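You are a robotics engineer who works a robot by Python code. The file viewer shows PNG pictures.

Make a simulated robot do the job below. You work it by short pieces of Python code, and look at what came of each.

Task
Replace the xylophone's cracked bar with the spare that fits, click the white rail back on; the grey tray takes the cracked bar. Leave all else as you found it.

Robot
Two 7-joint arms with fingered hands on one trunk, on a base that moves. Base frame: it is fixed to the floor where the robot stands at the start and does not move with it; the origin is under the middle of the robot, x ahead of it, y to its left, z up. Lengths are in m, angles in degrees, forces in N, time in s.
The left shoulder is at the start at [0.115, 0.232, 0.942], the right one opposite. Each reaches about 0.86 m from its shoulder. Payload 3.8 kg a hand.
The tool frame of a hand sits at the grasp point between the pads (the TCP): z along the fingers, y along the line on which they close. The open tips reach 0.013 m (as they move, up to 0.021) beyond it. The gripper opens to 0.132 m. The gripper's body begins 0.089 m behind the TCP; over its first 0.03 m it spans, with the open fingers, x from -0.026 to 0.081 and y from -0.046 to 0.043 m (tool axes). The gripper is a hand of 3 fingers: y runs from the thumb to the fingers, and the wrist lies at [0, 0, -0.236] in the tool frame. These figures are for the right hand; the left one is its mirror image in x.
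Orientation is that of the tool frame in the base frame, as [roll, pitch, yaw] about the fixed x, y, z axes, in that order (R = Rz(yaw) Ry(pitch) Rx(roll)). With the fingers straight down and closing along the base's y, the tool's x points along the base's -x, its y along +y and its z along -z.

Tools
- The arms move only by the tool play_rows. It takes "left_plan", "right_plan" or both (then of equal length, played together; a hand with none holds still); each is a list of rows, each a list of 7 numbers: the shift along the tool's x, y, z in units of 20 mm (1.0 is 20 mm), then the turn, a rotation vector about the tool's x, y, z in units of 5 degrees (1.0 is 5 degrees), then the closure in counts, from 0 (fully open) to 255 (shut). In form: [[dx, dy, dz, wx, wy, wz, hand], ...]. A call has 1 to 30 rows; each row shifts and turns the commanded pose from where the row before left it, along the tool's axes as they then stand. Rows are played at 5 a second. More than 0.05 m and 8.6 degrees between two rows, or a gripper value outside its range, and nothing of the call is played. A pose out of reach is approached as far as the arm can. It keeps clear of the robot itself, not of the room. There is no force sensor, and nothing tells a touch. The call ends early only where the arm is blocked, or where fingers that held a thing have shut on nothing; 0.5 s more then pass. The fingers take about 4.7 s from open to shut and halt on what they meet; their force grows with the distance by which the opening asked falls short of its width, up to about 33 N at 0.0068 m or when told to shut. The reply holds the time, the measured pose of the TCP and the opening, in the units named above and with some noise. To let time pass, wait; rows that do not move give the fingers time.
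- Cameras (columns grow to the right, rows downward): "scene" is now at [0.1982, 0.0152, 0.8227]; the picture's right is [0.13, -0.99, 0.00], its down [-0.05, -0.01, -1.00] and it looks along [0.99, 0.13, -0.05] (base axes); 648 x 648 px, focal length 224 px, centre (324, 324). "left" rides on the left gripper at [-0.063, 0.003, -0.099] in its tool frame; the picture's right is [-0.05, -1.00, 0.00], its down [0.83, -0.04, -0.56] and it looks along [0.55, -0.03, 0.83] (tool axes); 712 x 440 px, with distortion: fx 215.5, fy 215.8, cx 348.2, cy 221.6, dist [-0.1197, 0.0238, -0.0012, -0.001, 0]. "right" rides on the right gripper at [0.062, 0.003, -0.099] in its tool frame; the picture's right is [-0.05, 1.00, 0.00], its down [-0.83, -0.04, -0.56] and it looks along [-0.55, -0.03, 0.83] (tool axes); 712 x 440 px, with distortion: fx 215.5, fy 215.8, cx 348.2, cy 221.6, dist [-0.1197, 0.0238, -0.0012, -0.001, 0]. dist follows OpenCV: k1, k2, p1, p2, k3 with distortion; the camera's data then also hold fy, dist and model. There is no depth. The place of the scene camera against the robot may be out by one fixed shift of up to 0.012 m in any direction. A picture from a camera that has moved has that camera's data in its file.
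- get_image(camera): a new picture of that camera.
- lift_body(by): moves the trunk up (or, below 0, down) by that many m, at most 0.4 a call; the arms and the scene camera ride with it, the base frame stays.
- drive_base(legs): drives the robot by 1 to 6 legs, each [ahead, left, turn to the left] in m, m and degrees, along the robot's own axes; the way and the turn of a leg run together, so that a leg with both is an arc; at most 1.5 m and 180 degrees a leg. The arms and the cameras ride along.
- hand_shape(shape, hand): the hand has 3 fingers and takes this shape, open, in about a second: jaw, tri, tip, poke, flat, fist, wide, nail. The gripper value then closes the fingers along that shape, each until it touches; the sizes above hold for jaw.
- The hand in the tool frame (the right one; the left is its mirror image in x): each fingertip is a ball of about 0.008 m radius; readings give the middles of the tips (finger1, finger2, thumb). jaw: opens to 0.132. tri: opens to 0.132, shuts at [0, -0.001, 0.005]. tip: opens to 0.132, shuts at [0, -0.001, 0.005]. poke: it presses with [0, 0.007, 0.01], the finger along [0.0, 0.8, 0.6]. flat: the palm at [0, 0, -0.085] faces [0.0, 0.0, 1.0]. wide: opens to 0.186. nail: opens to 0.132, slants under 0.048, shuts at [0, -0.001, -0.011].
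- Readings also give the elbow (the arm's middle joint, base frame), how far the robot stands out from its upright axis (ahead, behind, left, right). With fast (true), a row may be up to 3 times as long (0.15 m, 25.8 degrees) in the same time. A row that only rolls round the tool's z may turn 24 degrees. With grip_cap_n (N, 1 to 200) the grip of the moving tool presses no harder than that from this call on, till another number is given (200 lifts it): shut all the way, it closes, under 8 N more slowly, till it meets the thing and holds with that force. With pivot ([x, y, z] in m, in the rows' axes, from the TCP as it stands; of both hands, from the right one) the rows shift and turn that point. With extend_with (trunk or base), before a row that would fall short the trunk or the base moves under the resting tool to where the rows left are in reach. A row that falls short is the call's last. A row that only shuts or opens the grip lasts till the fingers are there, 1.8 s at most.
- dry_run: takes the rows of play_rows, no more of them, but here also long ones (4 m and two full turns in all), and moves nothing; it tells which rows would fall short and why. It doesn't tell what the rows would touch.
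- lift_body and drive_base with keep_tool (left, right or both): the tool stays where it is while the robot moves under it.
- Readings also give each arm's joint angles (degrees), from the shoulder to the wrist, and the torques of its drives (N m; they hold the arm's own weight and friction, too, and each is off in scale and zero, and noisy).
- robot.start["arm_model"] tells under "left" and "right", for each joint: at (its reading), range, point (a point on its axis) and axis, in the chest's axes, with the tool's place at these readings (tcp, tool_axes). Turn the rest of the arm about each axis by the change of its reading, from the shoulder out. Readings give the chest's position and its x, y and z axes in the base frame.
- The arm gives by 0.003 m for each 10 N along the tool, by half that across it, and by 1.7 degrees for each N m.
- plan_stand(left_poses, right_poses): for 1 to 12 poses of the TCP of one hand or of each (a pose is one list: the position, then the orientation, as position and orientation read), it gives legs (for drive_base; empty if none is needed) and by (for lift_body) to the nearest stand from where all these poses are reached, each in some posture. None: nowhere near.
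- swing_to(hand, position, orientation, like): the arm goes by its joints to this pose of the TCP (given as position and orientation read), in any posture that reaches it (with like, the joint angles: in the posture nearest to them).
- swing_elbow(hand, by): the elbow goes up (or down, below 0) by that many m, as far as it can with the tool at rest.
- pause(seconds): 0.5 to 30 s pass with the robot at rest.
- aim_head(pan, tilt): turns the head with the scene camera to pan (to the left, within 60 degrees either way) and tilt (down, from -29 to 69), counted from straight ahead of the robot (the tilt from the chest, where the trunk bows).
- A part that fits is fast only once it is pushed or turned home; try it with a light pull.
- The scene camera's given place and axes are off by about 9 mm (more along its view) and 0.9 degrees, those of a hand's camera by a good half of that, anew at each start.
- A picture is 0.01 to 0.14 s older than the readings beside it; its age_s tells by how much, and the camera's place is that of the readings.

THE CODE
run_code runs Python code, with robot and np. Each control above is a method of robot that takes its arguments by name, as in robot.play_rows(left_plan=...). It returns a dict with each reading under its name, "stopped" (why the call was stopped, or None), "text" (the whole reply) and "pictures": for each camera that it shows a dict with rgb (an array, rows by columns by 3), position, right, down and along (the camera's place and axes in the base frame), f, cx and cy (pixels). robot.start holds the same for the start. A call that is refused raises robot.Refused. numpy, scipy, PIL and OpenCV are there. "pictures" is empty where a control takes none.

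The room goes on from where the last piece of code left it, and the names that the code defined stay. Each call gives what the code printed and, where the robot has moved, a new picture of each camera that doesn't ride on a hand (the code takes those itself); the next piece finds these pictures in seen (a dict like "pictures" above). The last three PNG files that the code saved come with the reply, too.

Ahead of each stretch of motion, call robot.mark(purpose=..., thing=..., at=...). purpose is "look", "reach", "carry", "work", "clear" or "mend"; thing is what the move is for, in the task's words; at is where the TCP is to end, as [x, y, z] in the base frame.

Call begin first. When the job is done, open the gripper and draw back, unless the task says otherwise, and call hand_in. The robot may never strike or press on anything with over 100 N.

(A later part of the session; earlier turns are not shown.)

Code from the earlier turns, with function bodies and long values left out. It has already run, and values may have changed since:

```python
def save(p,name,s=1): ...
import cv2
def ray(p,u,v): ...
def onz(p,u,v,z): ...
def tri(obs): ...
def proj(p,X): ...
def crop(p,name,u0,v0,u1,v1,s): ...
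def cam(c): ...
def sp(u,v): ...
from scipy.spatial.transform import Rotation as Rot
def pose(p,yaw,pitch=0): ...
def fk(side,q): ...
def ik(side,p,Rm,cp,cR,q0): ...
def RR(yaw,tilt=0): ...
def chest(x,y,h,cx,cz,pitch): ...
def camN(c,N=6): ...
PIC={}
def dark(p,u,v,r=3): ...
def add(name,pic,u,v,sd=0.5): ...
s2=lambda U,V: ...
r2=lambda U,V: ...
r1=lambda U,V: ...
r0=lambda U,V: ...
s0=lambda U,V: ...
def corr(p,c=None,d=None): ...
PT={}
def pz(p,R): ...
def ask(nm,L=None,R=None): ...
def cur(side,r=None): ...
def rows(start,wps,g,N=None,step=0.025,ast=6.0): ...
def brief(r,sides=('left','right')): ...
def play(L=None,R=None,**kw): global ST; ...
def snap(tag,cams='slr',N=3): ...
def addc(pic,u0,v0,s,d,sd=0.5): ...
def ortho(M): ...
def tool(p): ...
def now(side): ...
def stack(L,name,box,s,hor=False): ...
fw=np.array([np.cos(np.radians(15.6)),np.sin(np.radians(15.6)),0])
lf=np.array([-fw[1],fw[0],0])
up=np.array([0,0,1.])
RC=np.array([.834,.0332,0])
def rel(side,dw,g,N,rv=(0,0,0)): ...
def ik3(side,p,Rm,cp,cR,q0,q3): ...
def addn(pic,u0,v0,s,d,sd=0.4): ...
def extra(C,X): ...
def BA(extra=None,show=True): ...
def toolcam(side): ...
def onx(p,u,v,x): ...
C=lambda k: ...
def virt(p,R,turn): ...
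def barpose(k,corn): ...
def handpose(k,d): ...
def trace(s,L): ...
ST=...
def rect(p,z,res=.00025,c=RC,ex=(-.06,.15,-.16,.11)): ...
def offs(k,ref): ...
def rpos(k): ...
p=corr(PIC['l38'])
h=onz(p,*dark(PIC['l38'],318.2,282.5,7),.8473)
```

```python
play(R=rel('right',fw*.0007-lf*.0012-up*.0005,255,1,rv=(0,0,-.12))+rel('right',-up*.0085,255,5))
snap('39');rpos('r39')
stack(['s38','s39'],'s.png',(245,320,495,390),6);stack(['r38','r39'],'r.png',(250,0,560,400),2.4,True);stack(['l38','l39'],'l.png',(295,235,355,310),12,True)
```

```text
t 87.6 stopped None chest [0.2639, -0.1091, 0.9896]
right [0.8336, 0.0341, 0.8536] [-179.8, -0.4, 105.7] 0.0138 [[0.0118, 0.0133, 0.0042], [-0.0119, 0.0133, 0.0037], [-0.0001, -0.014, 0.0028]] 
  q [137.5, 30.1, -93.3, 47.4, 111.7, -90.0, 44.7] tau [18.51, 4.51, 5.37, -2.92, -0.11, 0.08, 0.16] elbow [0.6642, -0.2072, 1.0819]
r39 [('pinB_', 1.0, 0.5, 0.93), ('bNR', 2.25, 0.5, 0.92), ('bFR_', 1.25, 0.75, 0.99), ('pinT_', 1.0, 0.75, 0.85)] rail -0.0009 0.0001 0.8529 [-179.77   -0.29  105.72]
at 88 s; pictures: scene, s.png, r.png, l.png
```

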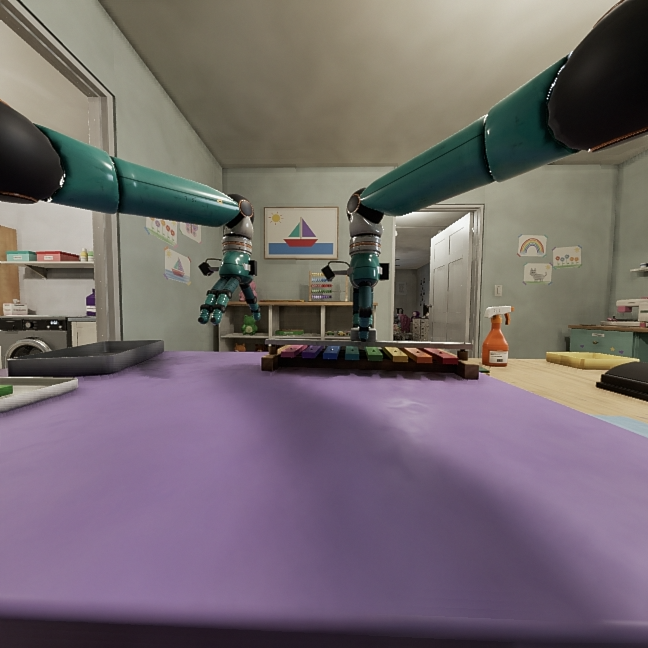

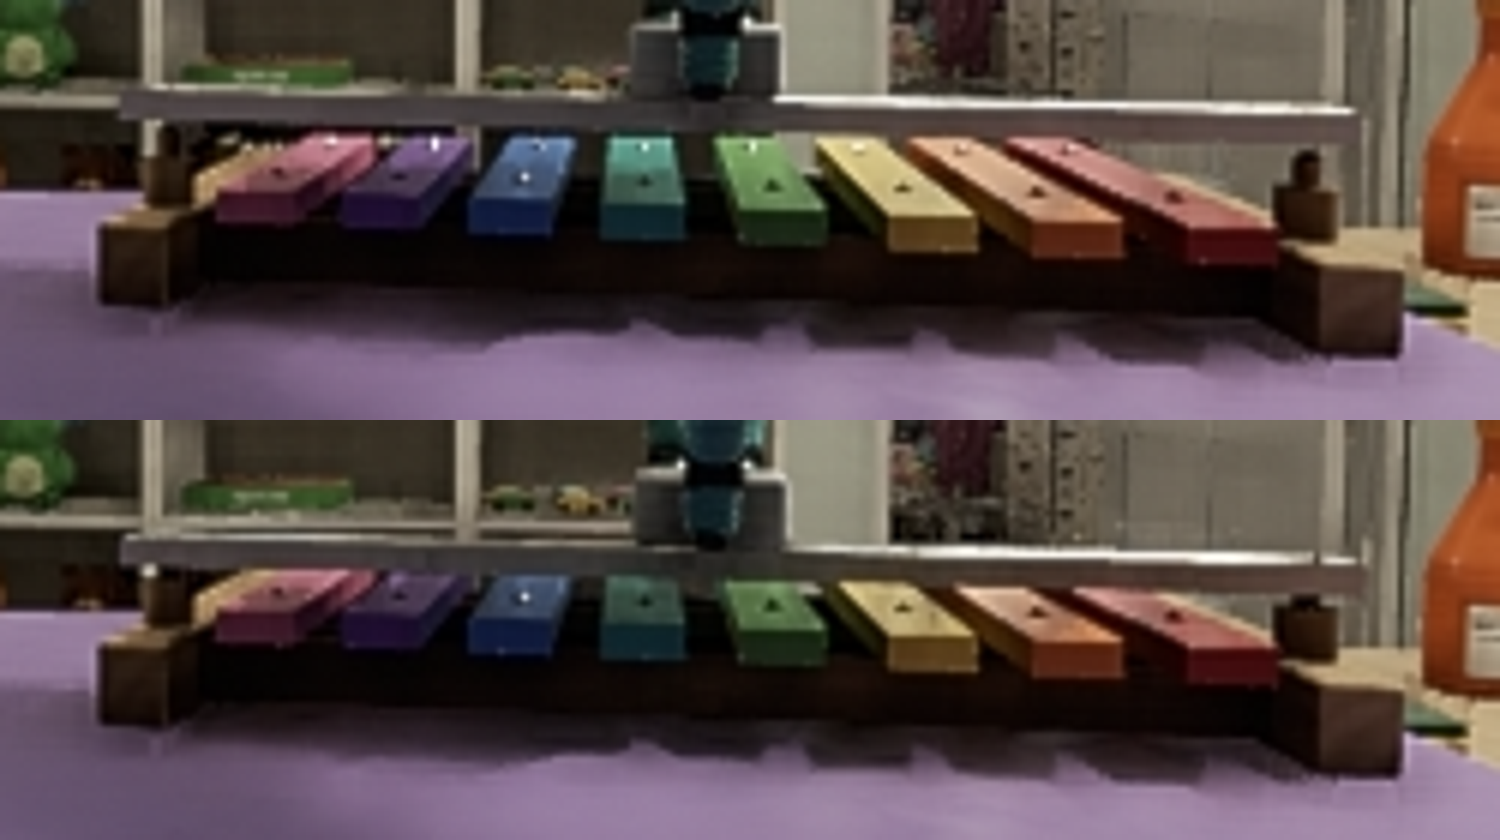

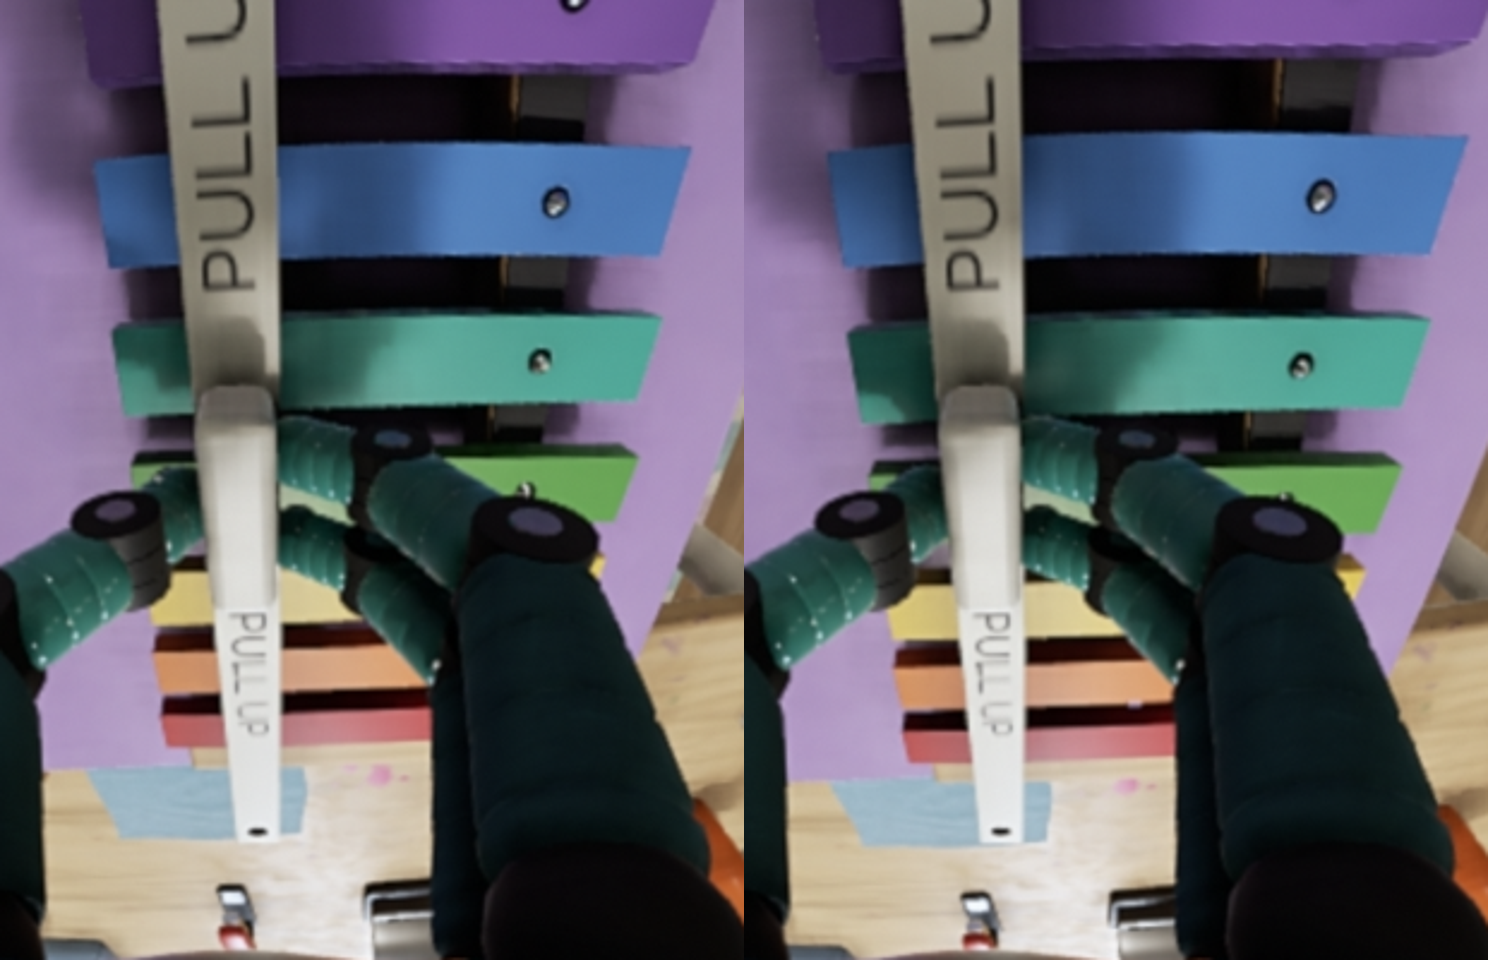

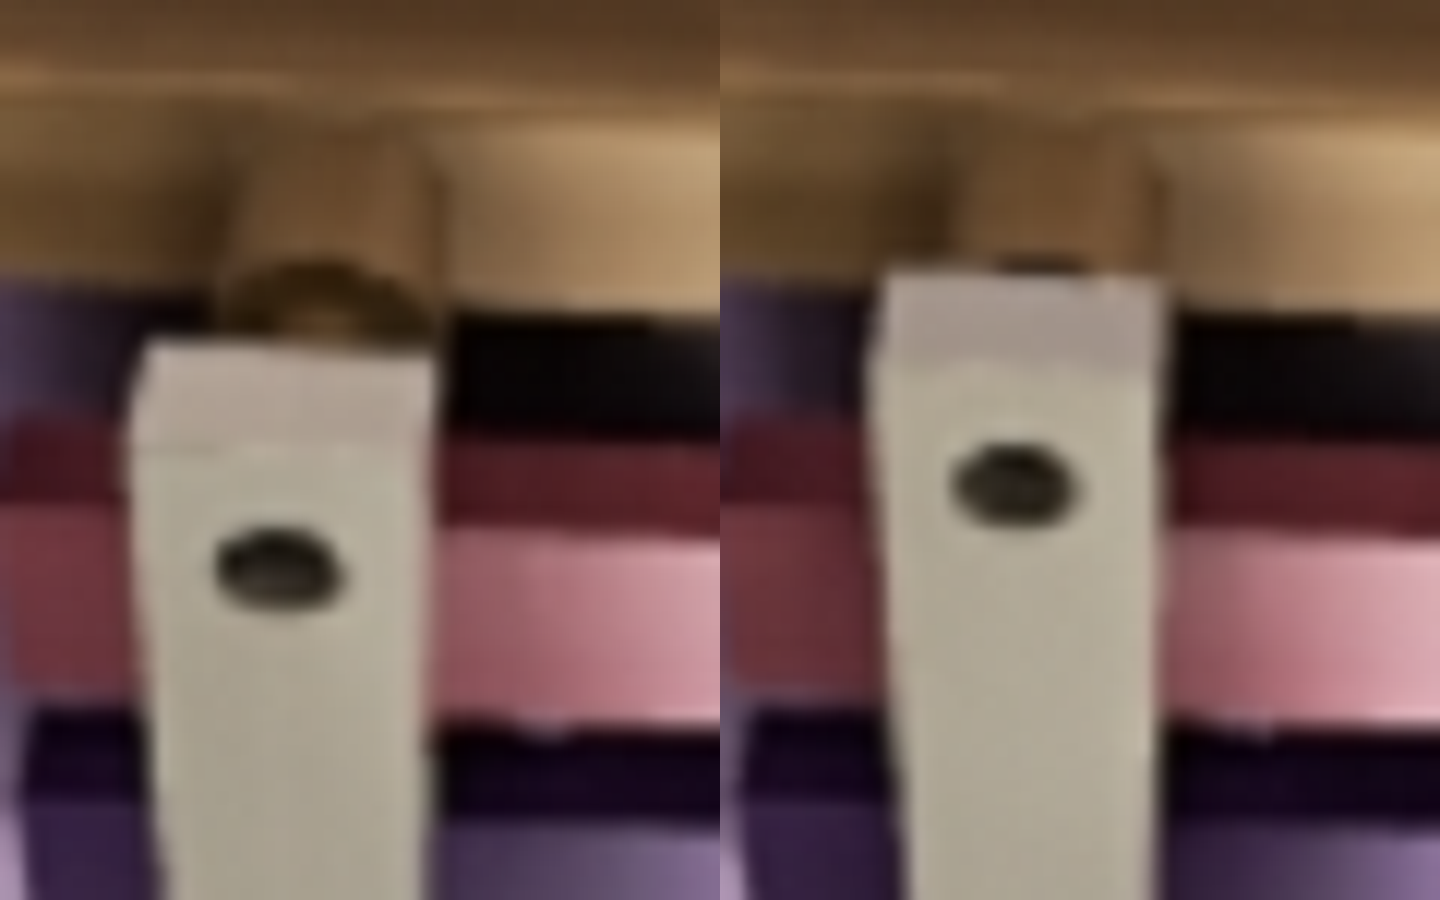

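```python
robot.mark(purpose='work',thing='white rail',at=[.834,.034,.848])
play(R=rel('right',-up*.010,255,6))
snap('40')
stack(['s5','s40'],'s.png',(245,320,495,390),6);stack(['r9','r40'],'r.png',(250,0,560,400),2.4,True);stack(['l39','l40'],'l.png',(295,235,355,310),12,True)
```

```text
t 88.9 stopped None chest [0.2624, -0.1078, 0.9885]
right [0.8344, 0.0343, 0.8483] [-179.9, -0.4, 105.7] 0.0138 [[0.0118, 0.0133, 0.0042], [-0.0119, 0.0133, 0.0037], [-0.0001, -0.014, 0.0028]] 
  q [136.9, 30.1, -93.2, 47.7, 111.2, -89.4, 44.8] tau [14.72, 3.7, 4.49, -1.68, -0.09, 0.35, 0.23] elbow [0.6627, -0.2134, 1.0765]
at 89 s; pictures: scene, s.png, r.png, l.png
```

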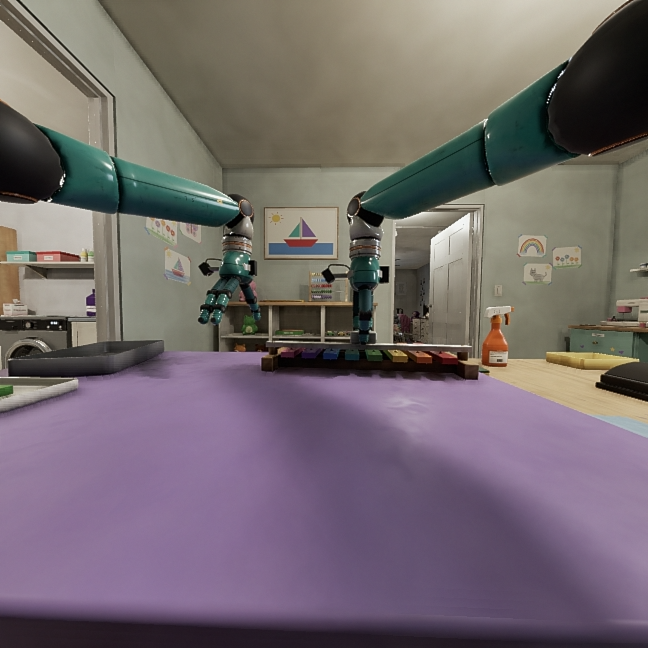

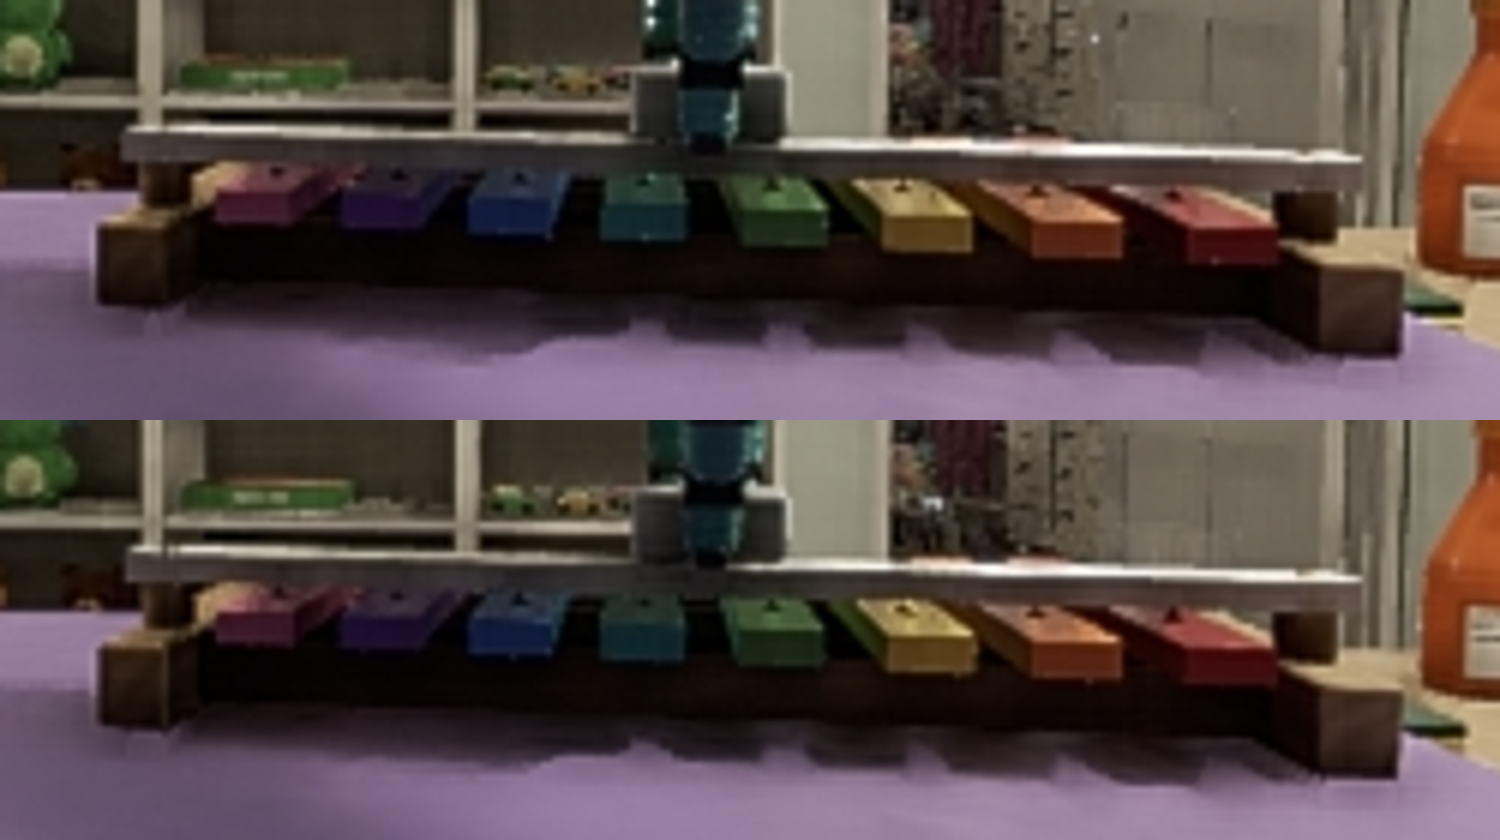

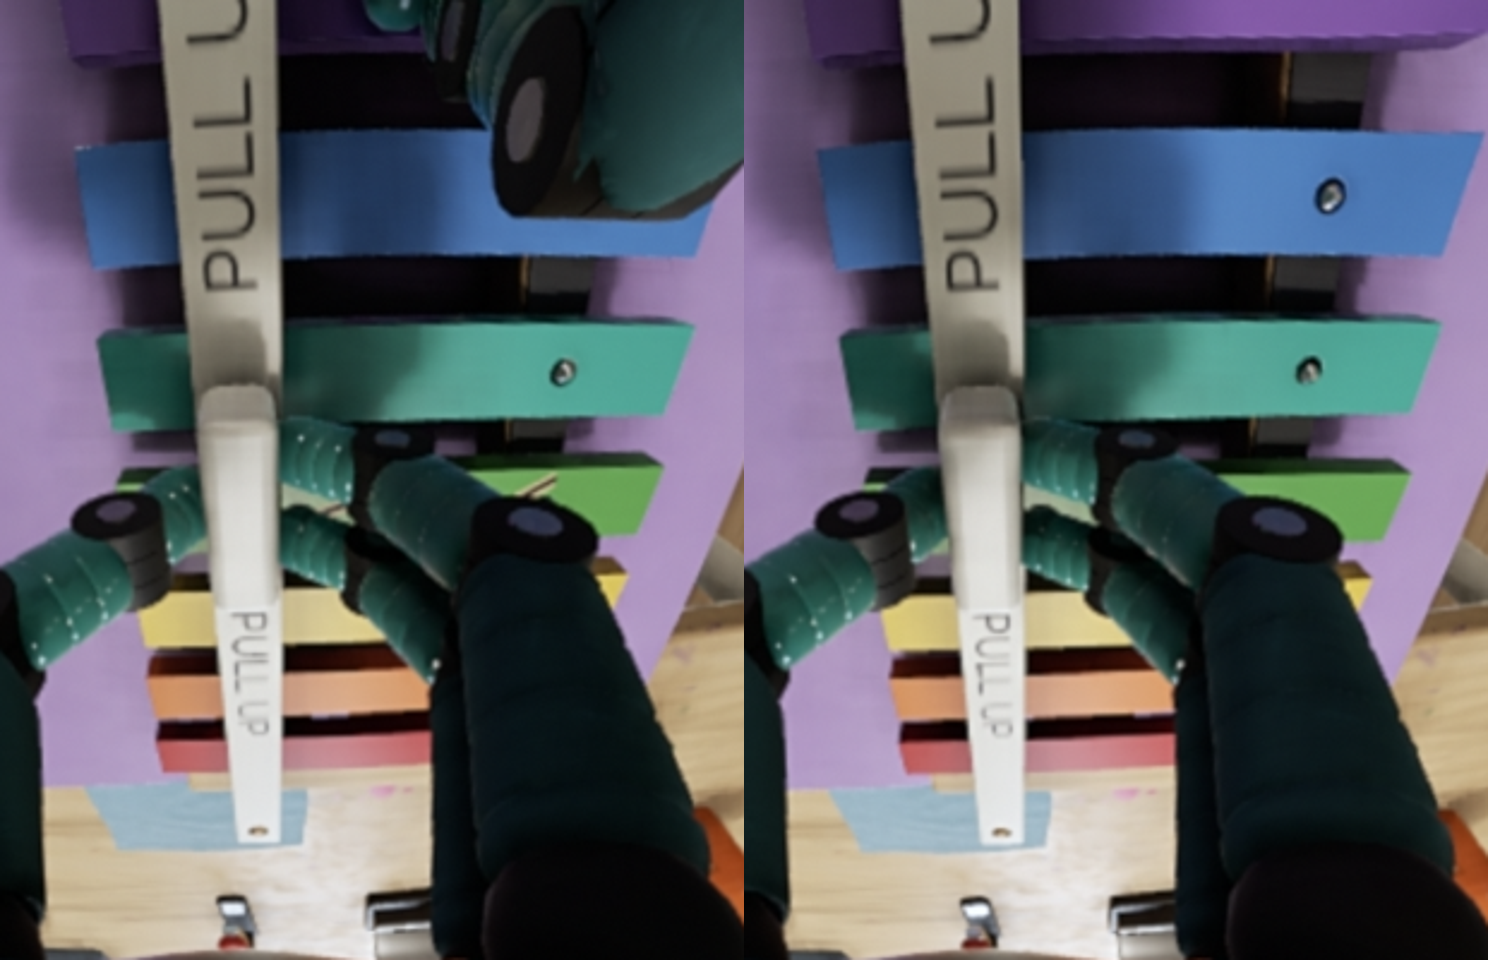

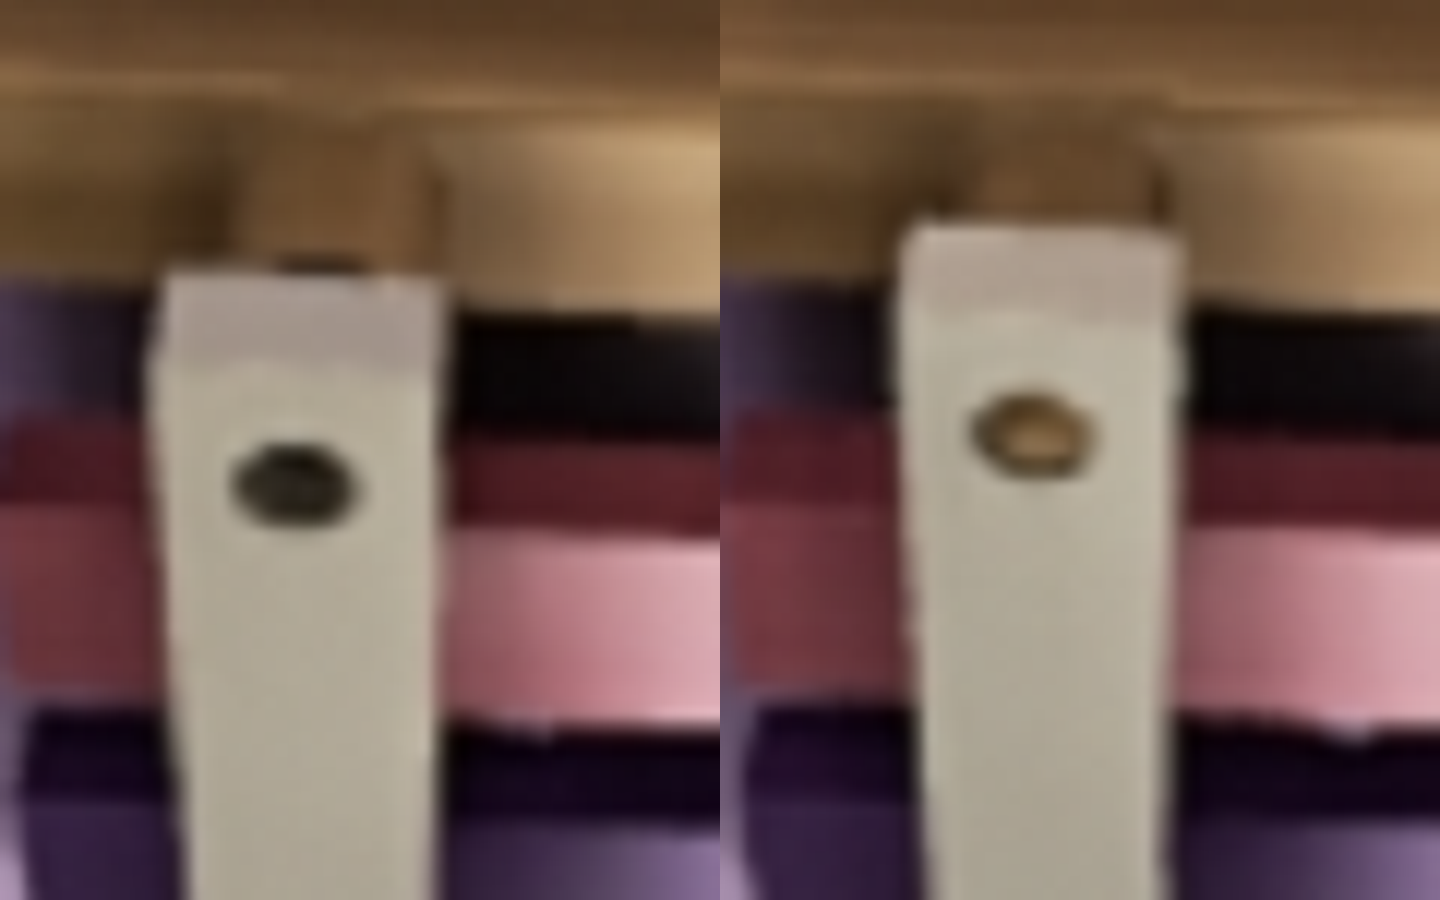

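```python
play(R=rel('right',up*.0095,255,6))
snap('41')
stack(['s40','s41','s39'],'s.png',(245,320,495,390),6);stack(['r40','r41'],'r.png',(250,0,560,400),2.4,True);stack(['l40','l41'],'l.png',(295,220,355,295),12,True)
```

```text
t 90.4 stopped None chest [0.2648, -0.1072, 0.9903]
right [0.835, 0.0342, 0.8514] [-179.7, -0.3, 105.7] 0.0135 [[0.0118, 0.0133, 0.0042], [-0.0119, 0.0133, 0.0037], [-0.0001, -0.014, 0.0028]] 
  q [137.1, 29.8, -92.9, 46.6, 111.2, -90.3, 44.2] tau [21.89, 5.23, 6.75, -3.52, 0.03, -0.09, 0.1] elbow [0.6626, -0.2104, 1.0747]
at 90 s; pictures: scene, s.png, r.png, l.png
```

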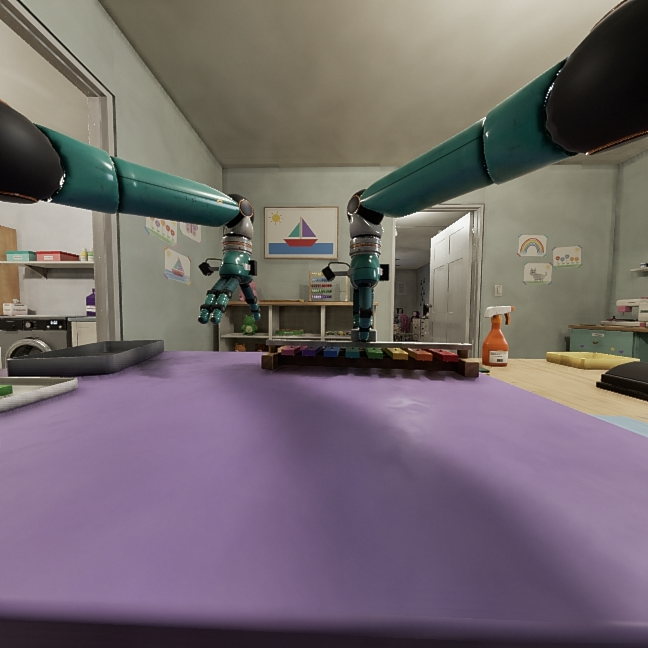

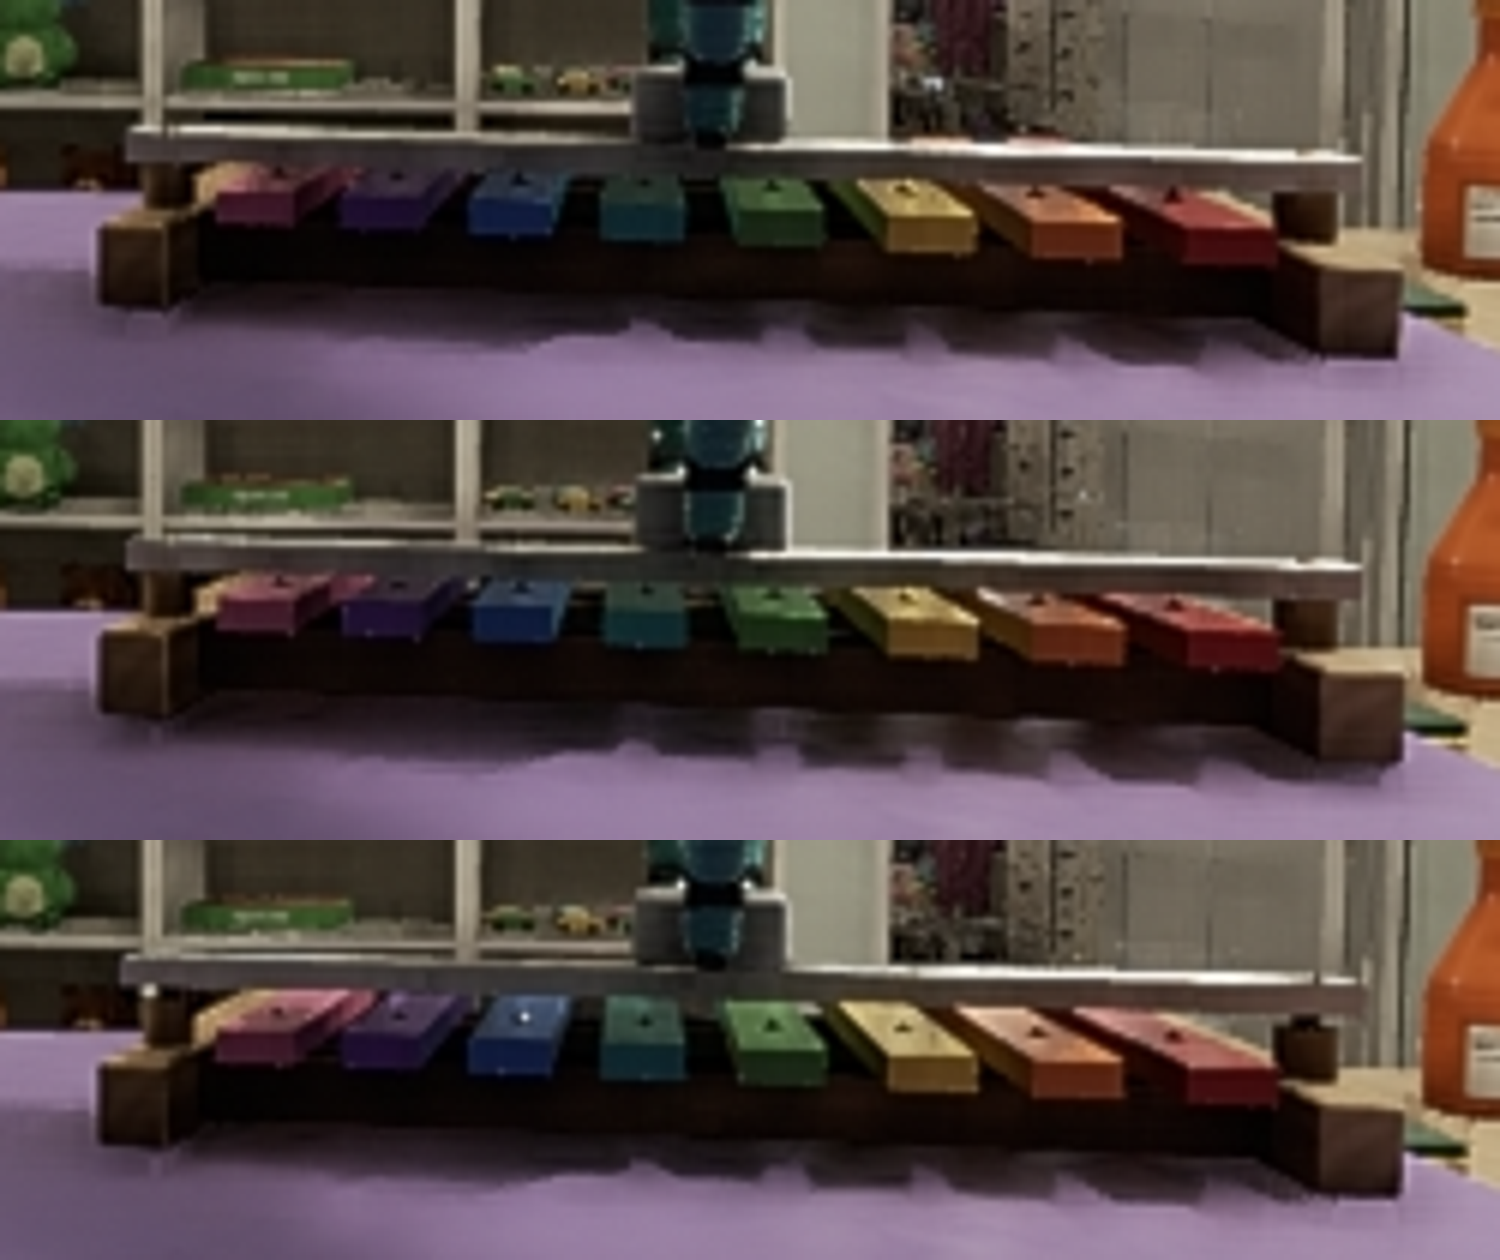

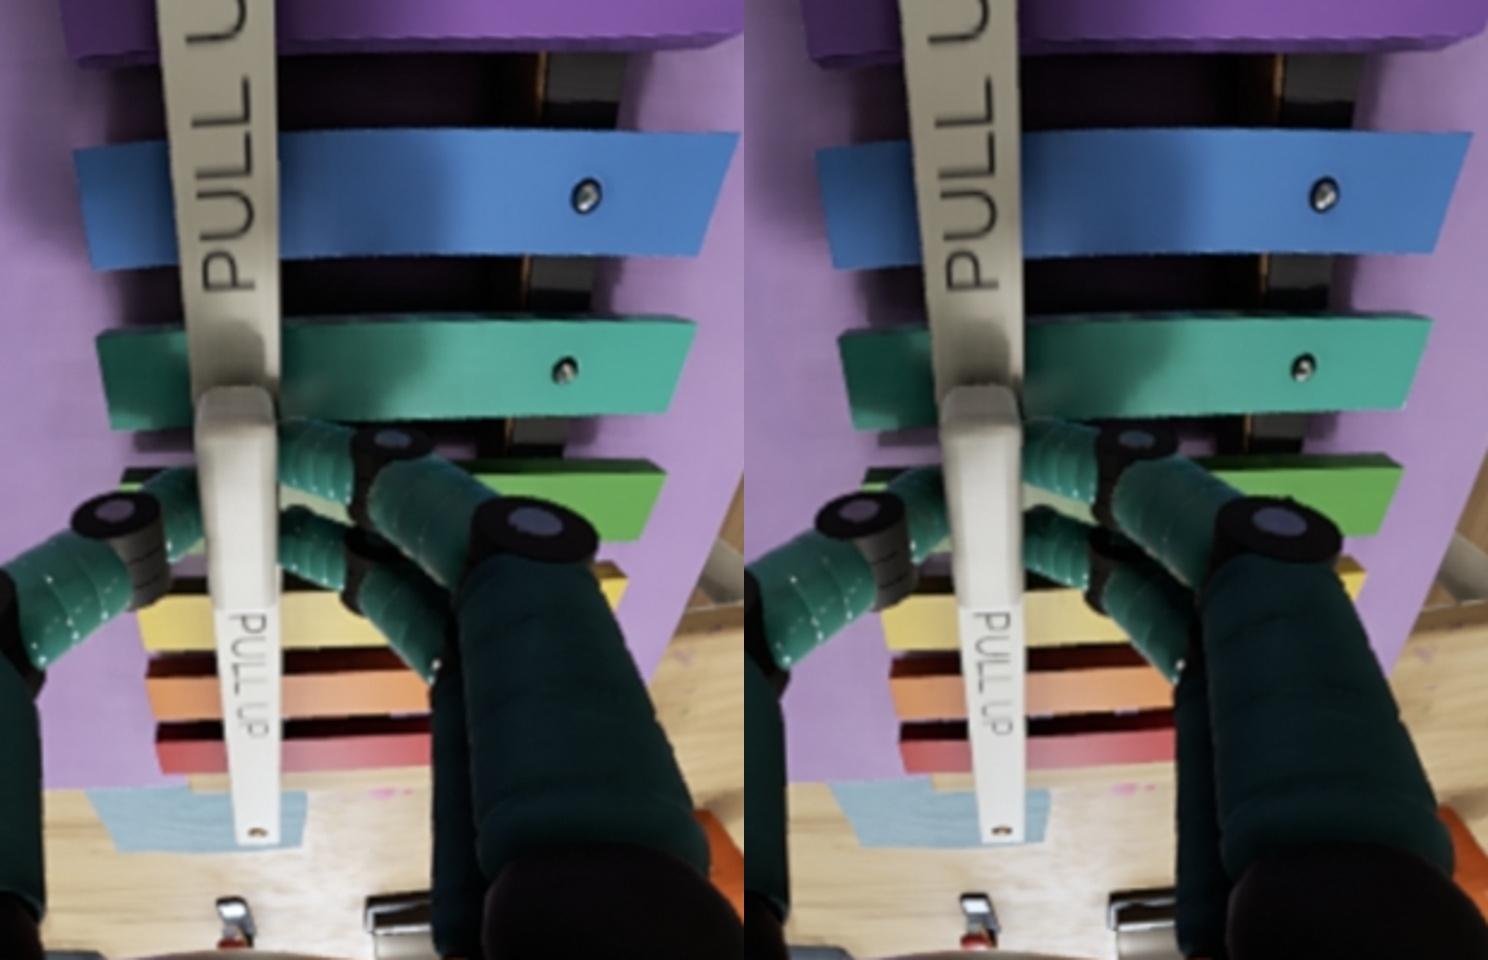

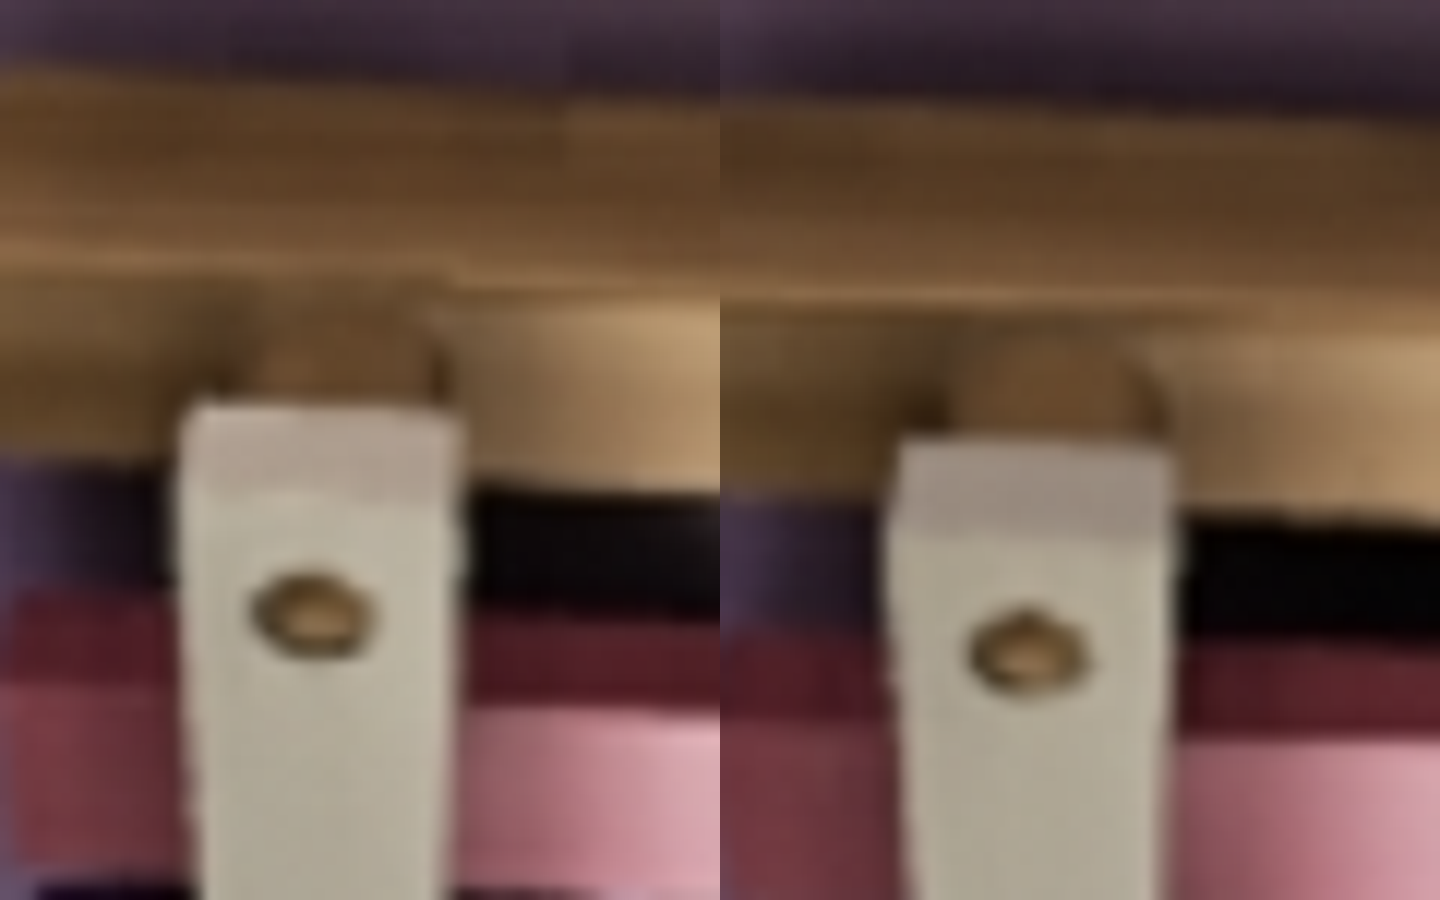

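```python
play(R=rel('right',-up*.0065,255,4))
robot.mark(purpose='clear',thing='white rail',at=[.74,-.07,.97])
play(R=[[0,0,0,0,0,0,190]])
Pr,Rr=now('right');Pl,Rl=now('left')
RP=rows((Pr,Rr),[(Pr+up*.035,Rr),(Pr+up*.075-fw*.02-lf*.01,Rr),([.74,-.07,.97],Rr)],lambda i,N:int(190-(i+1)*11),N=12)
LP=rows((Pl,Rl),[(Pl+up*.10-fw*.10,Rl)],8,N=12)
d=robot.dry_run(left_plan=LP,right_plan=RP);print(d['text'])
if 'every row' in d['text'] and ST['right_grip_width']>.025:
    play(LP,RP)
snap('42');crop(PIC['s42'],'s.png',245,290,495,390,6);save(PIC['r42'],'r.png',2);save(PIC['l42'],'l.png',2)
```

```text
t 91.4 stopped None chest [0.2634, -0.1077, 0.9883]
right [0.8357, 0.0339, 0.848] [-179.9, -0.4, 105.7] 0.0135 [[0.0118, 0.0133, 0.0042], [-0.0119, 0.0133, 0.0037], [-0.0001, -0.014, 0.0028]] 
  q [136.8, 30.0, -92.8, 47.4, 110.9, -89.7, 44.8] tau [17.06, 4.93, 5.04, -2.41, -0.27, 0.42, 0.21] elbow [0.6621, -0.2124, 1.0756]
t 92.7 stopped None chest [0.2636, -0.1076, 0.9882]
right [0.8336, 0.0359, 0.8462] [-179.8, -0.3, 105.7] 0.0351 [[0.0125, 0.0242, 0.0047], [-0.012, 0.0246, 0.0054], [-0.0002, -0.0246, 0.0044]] 
  q [136.7, 30.0, -92.8, 47.4, 110.9, -89.6, 44.8] tau [18.82, 4.71, 5.35, -2.42, -0.07, 0.11, 0.16] elbow [0.6653, -0.211, 1.0736]
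every row is in reach
left fingertips at the last pose, as now bent (base frame): [[0.587, 0.255, 0.979], [0.593, 0.232, 0.979], [0.78, 0.298, 0.981]]
right fingertips at the last pose, as now bent (base frame): [[0.76, -0.051, 0.965], [0.766, -0.074, 0.965], [0.715, -0.076, 0.967]]
t 95.5 stopped None chest [0.2635, -0.1075, 0.9886]
left [0.6849, 0.2714, 0.9693] [179.8, -0.2, -74.1] 0.1803 [[-0.0126, 0.0992, -0.01], [0.0119, 0.0992, -0.0093], [-0.0008, -0.0989, -0.0138]] 
  q [134.8, 73.1, -73.4, 83.1, -73.4, 108.1, 44.2] tau [14.61, 1.57, 5.48, -1.47, -0.09, 0.15, -0.07] elbow [0.4243, 0.3789, 1.1044]
right [0.739, -0.0677, 0.9708] [-179.9, -0.4, 105.7] 0.097 [[0.0122, 0.0579, 0.0052], [-0.0129, 0.0579, 0.0057], [-0.0005, -0.0603, 0.0043]] 
  q [149.3, 56.2, -88.5, 86.3, 118.2, -96.5, 61.6] tau [14.65, 1.94, 6.96, -3.28, -0.04, -0.03, 0.11] elbow [0.647, -0.3488, 1.1597]
at 95 s; pictures: scene, s.png, r.png, l.png
```

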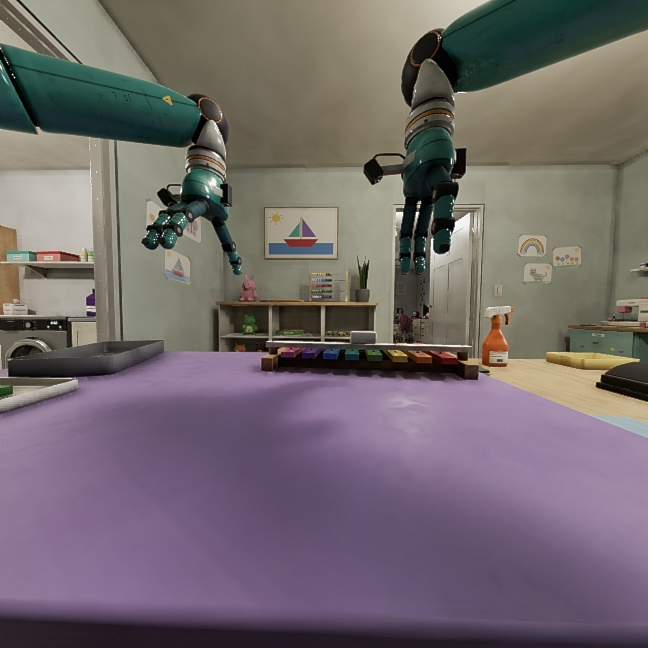

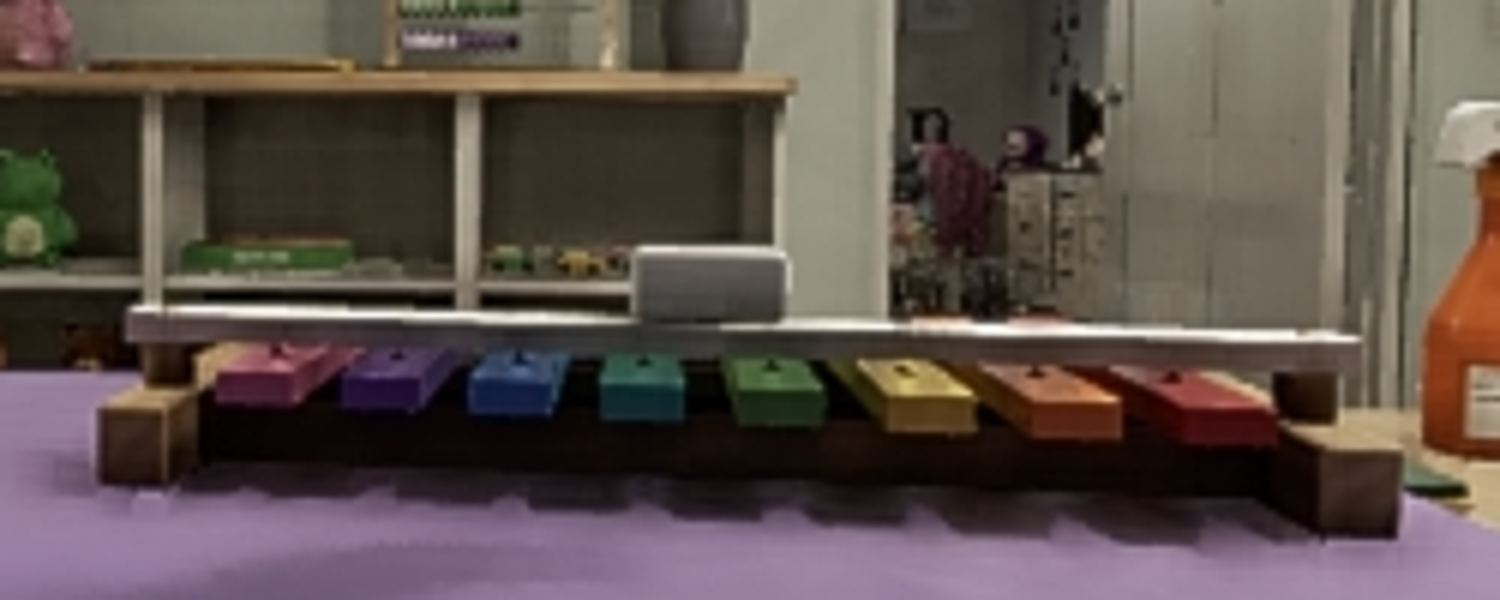

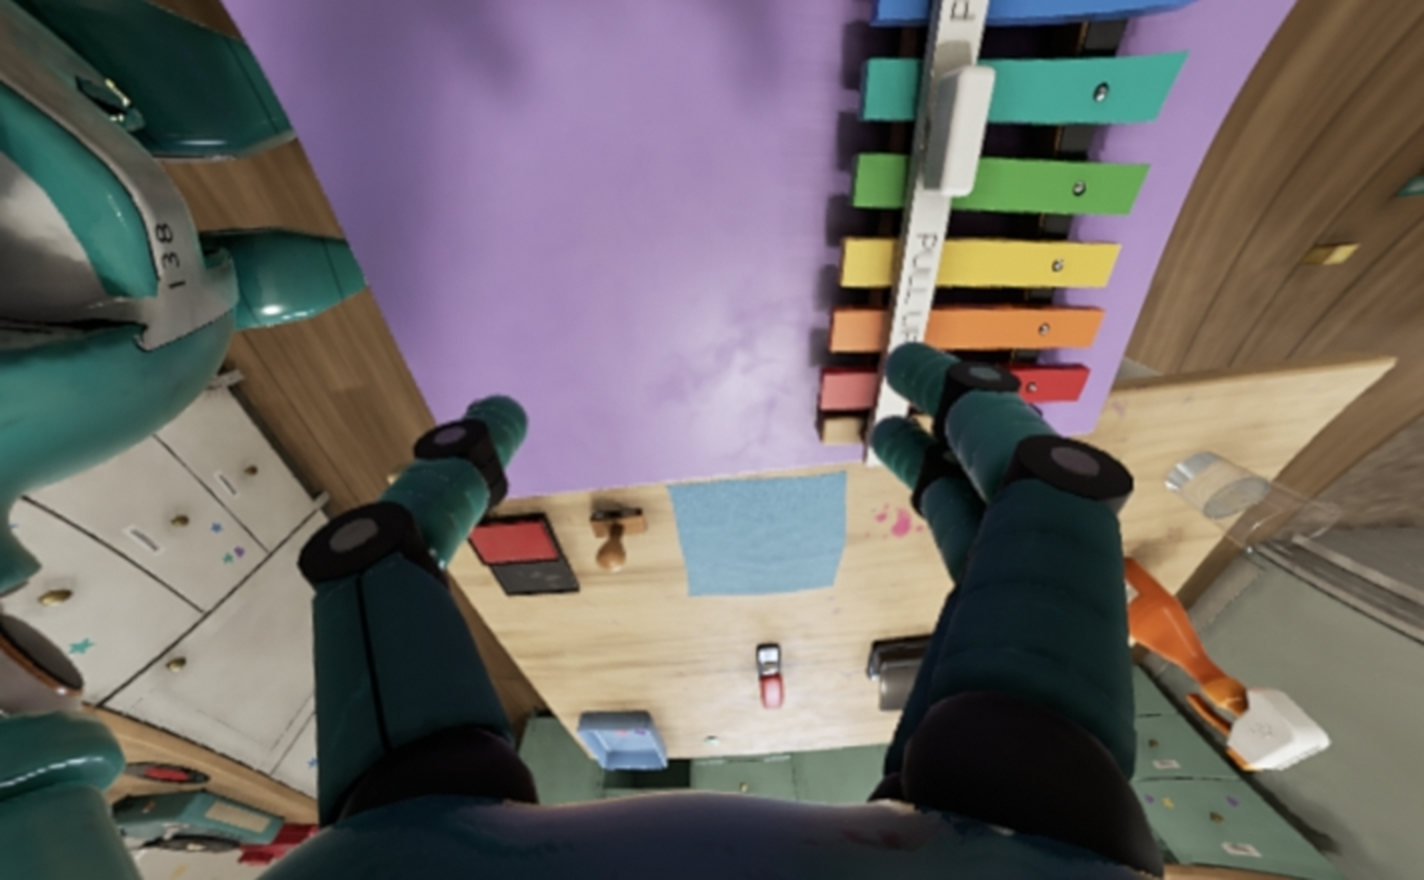

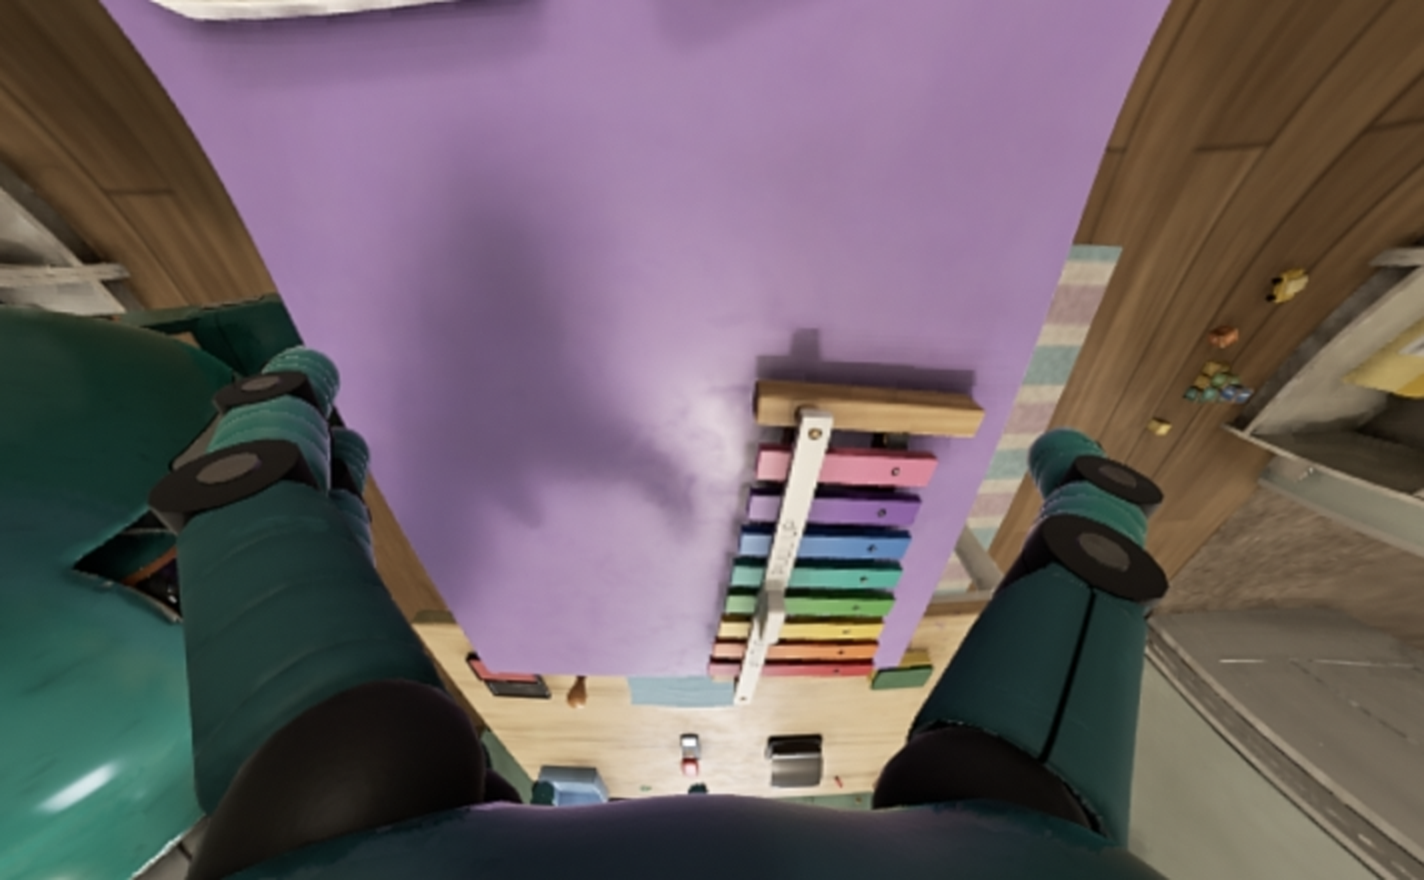

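Request:
hand_in()

```text
Handed in.
```

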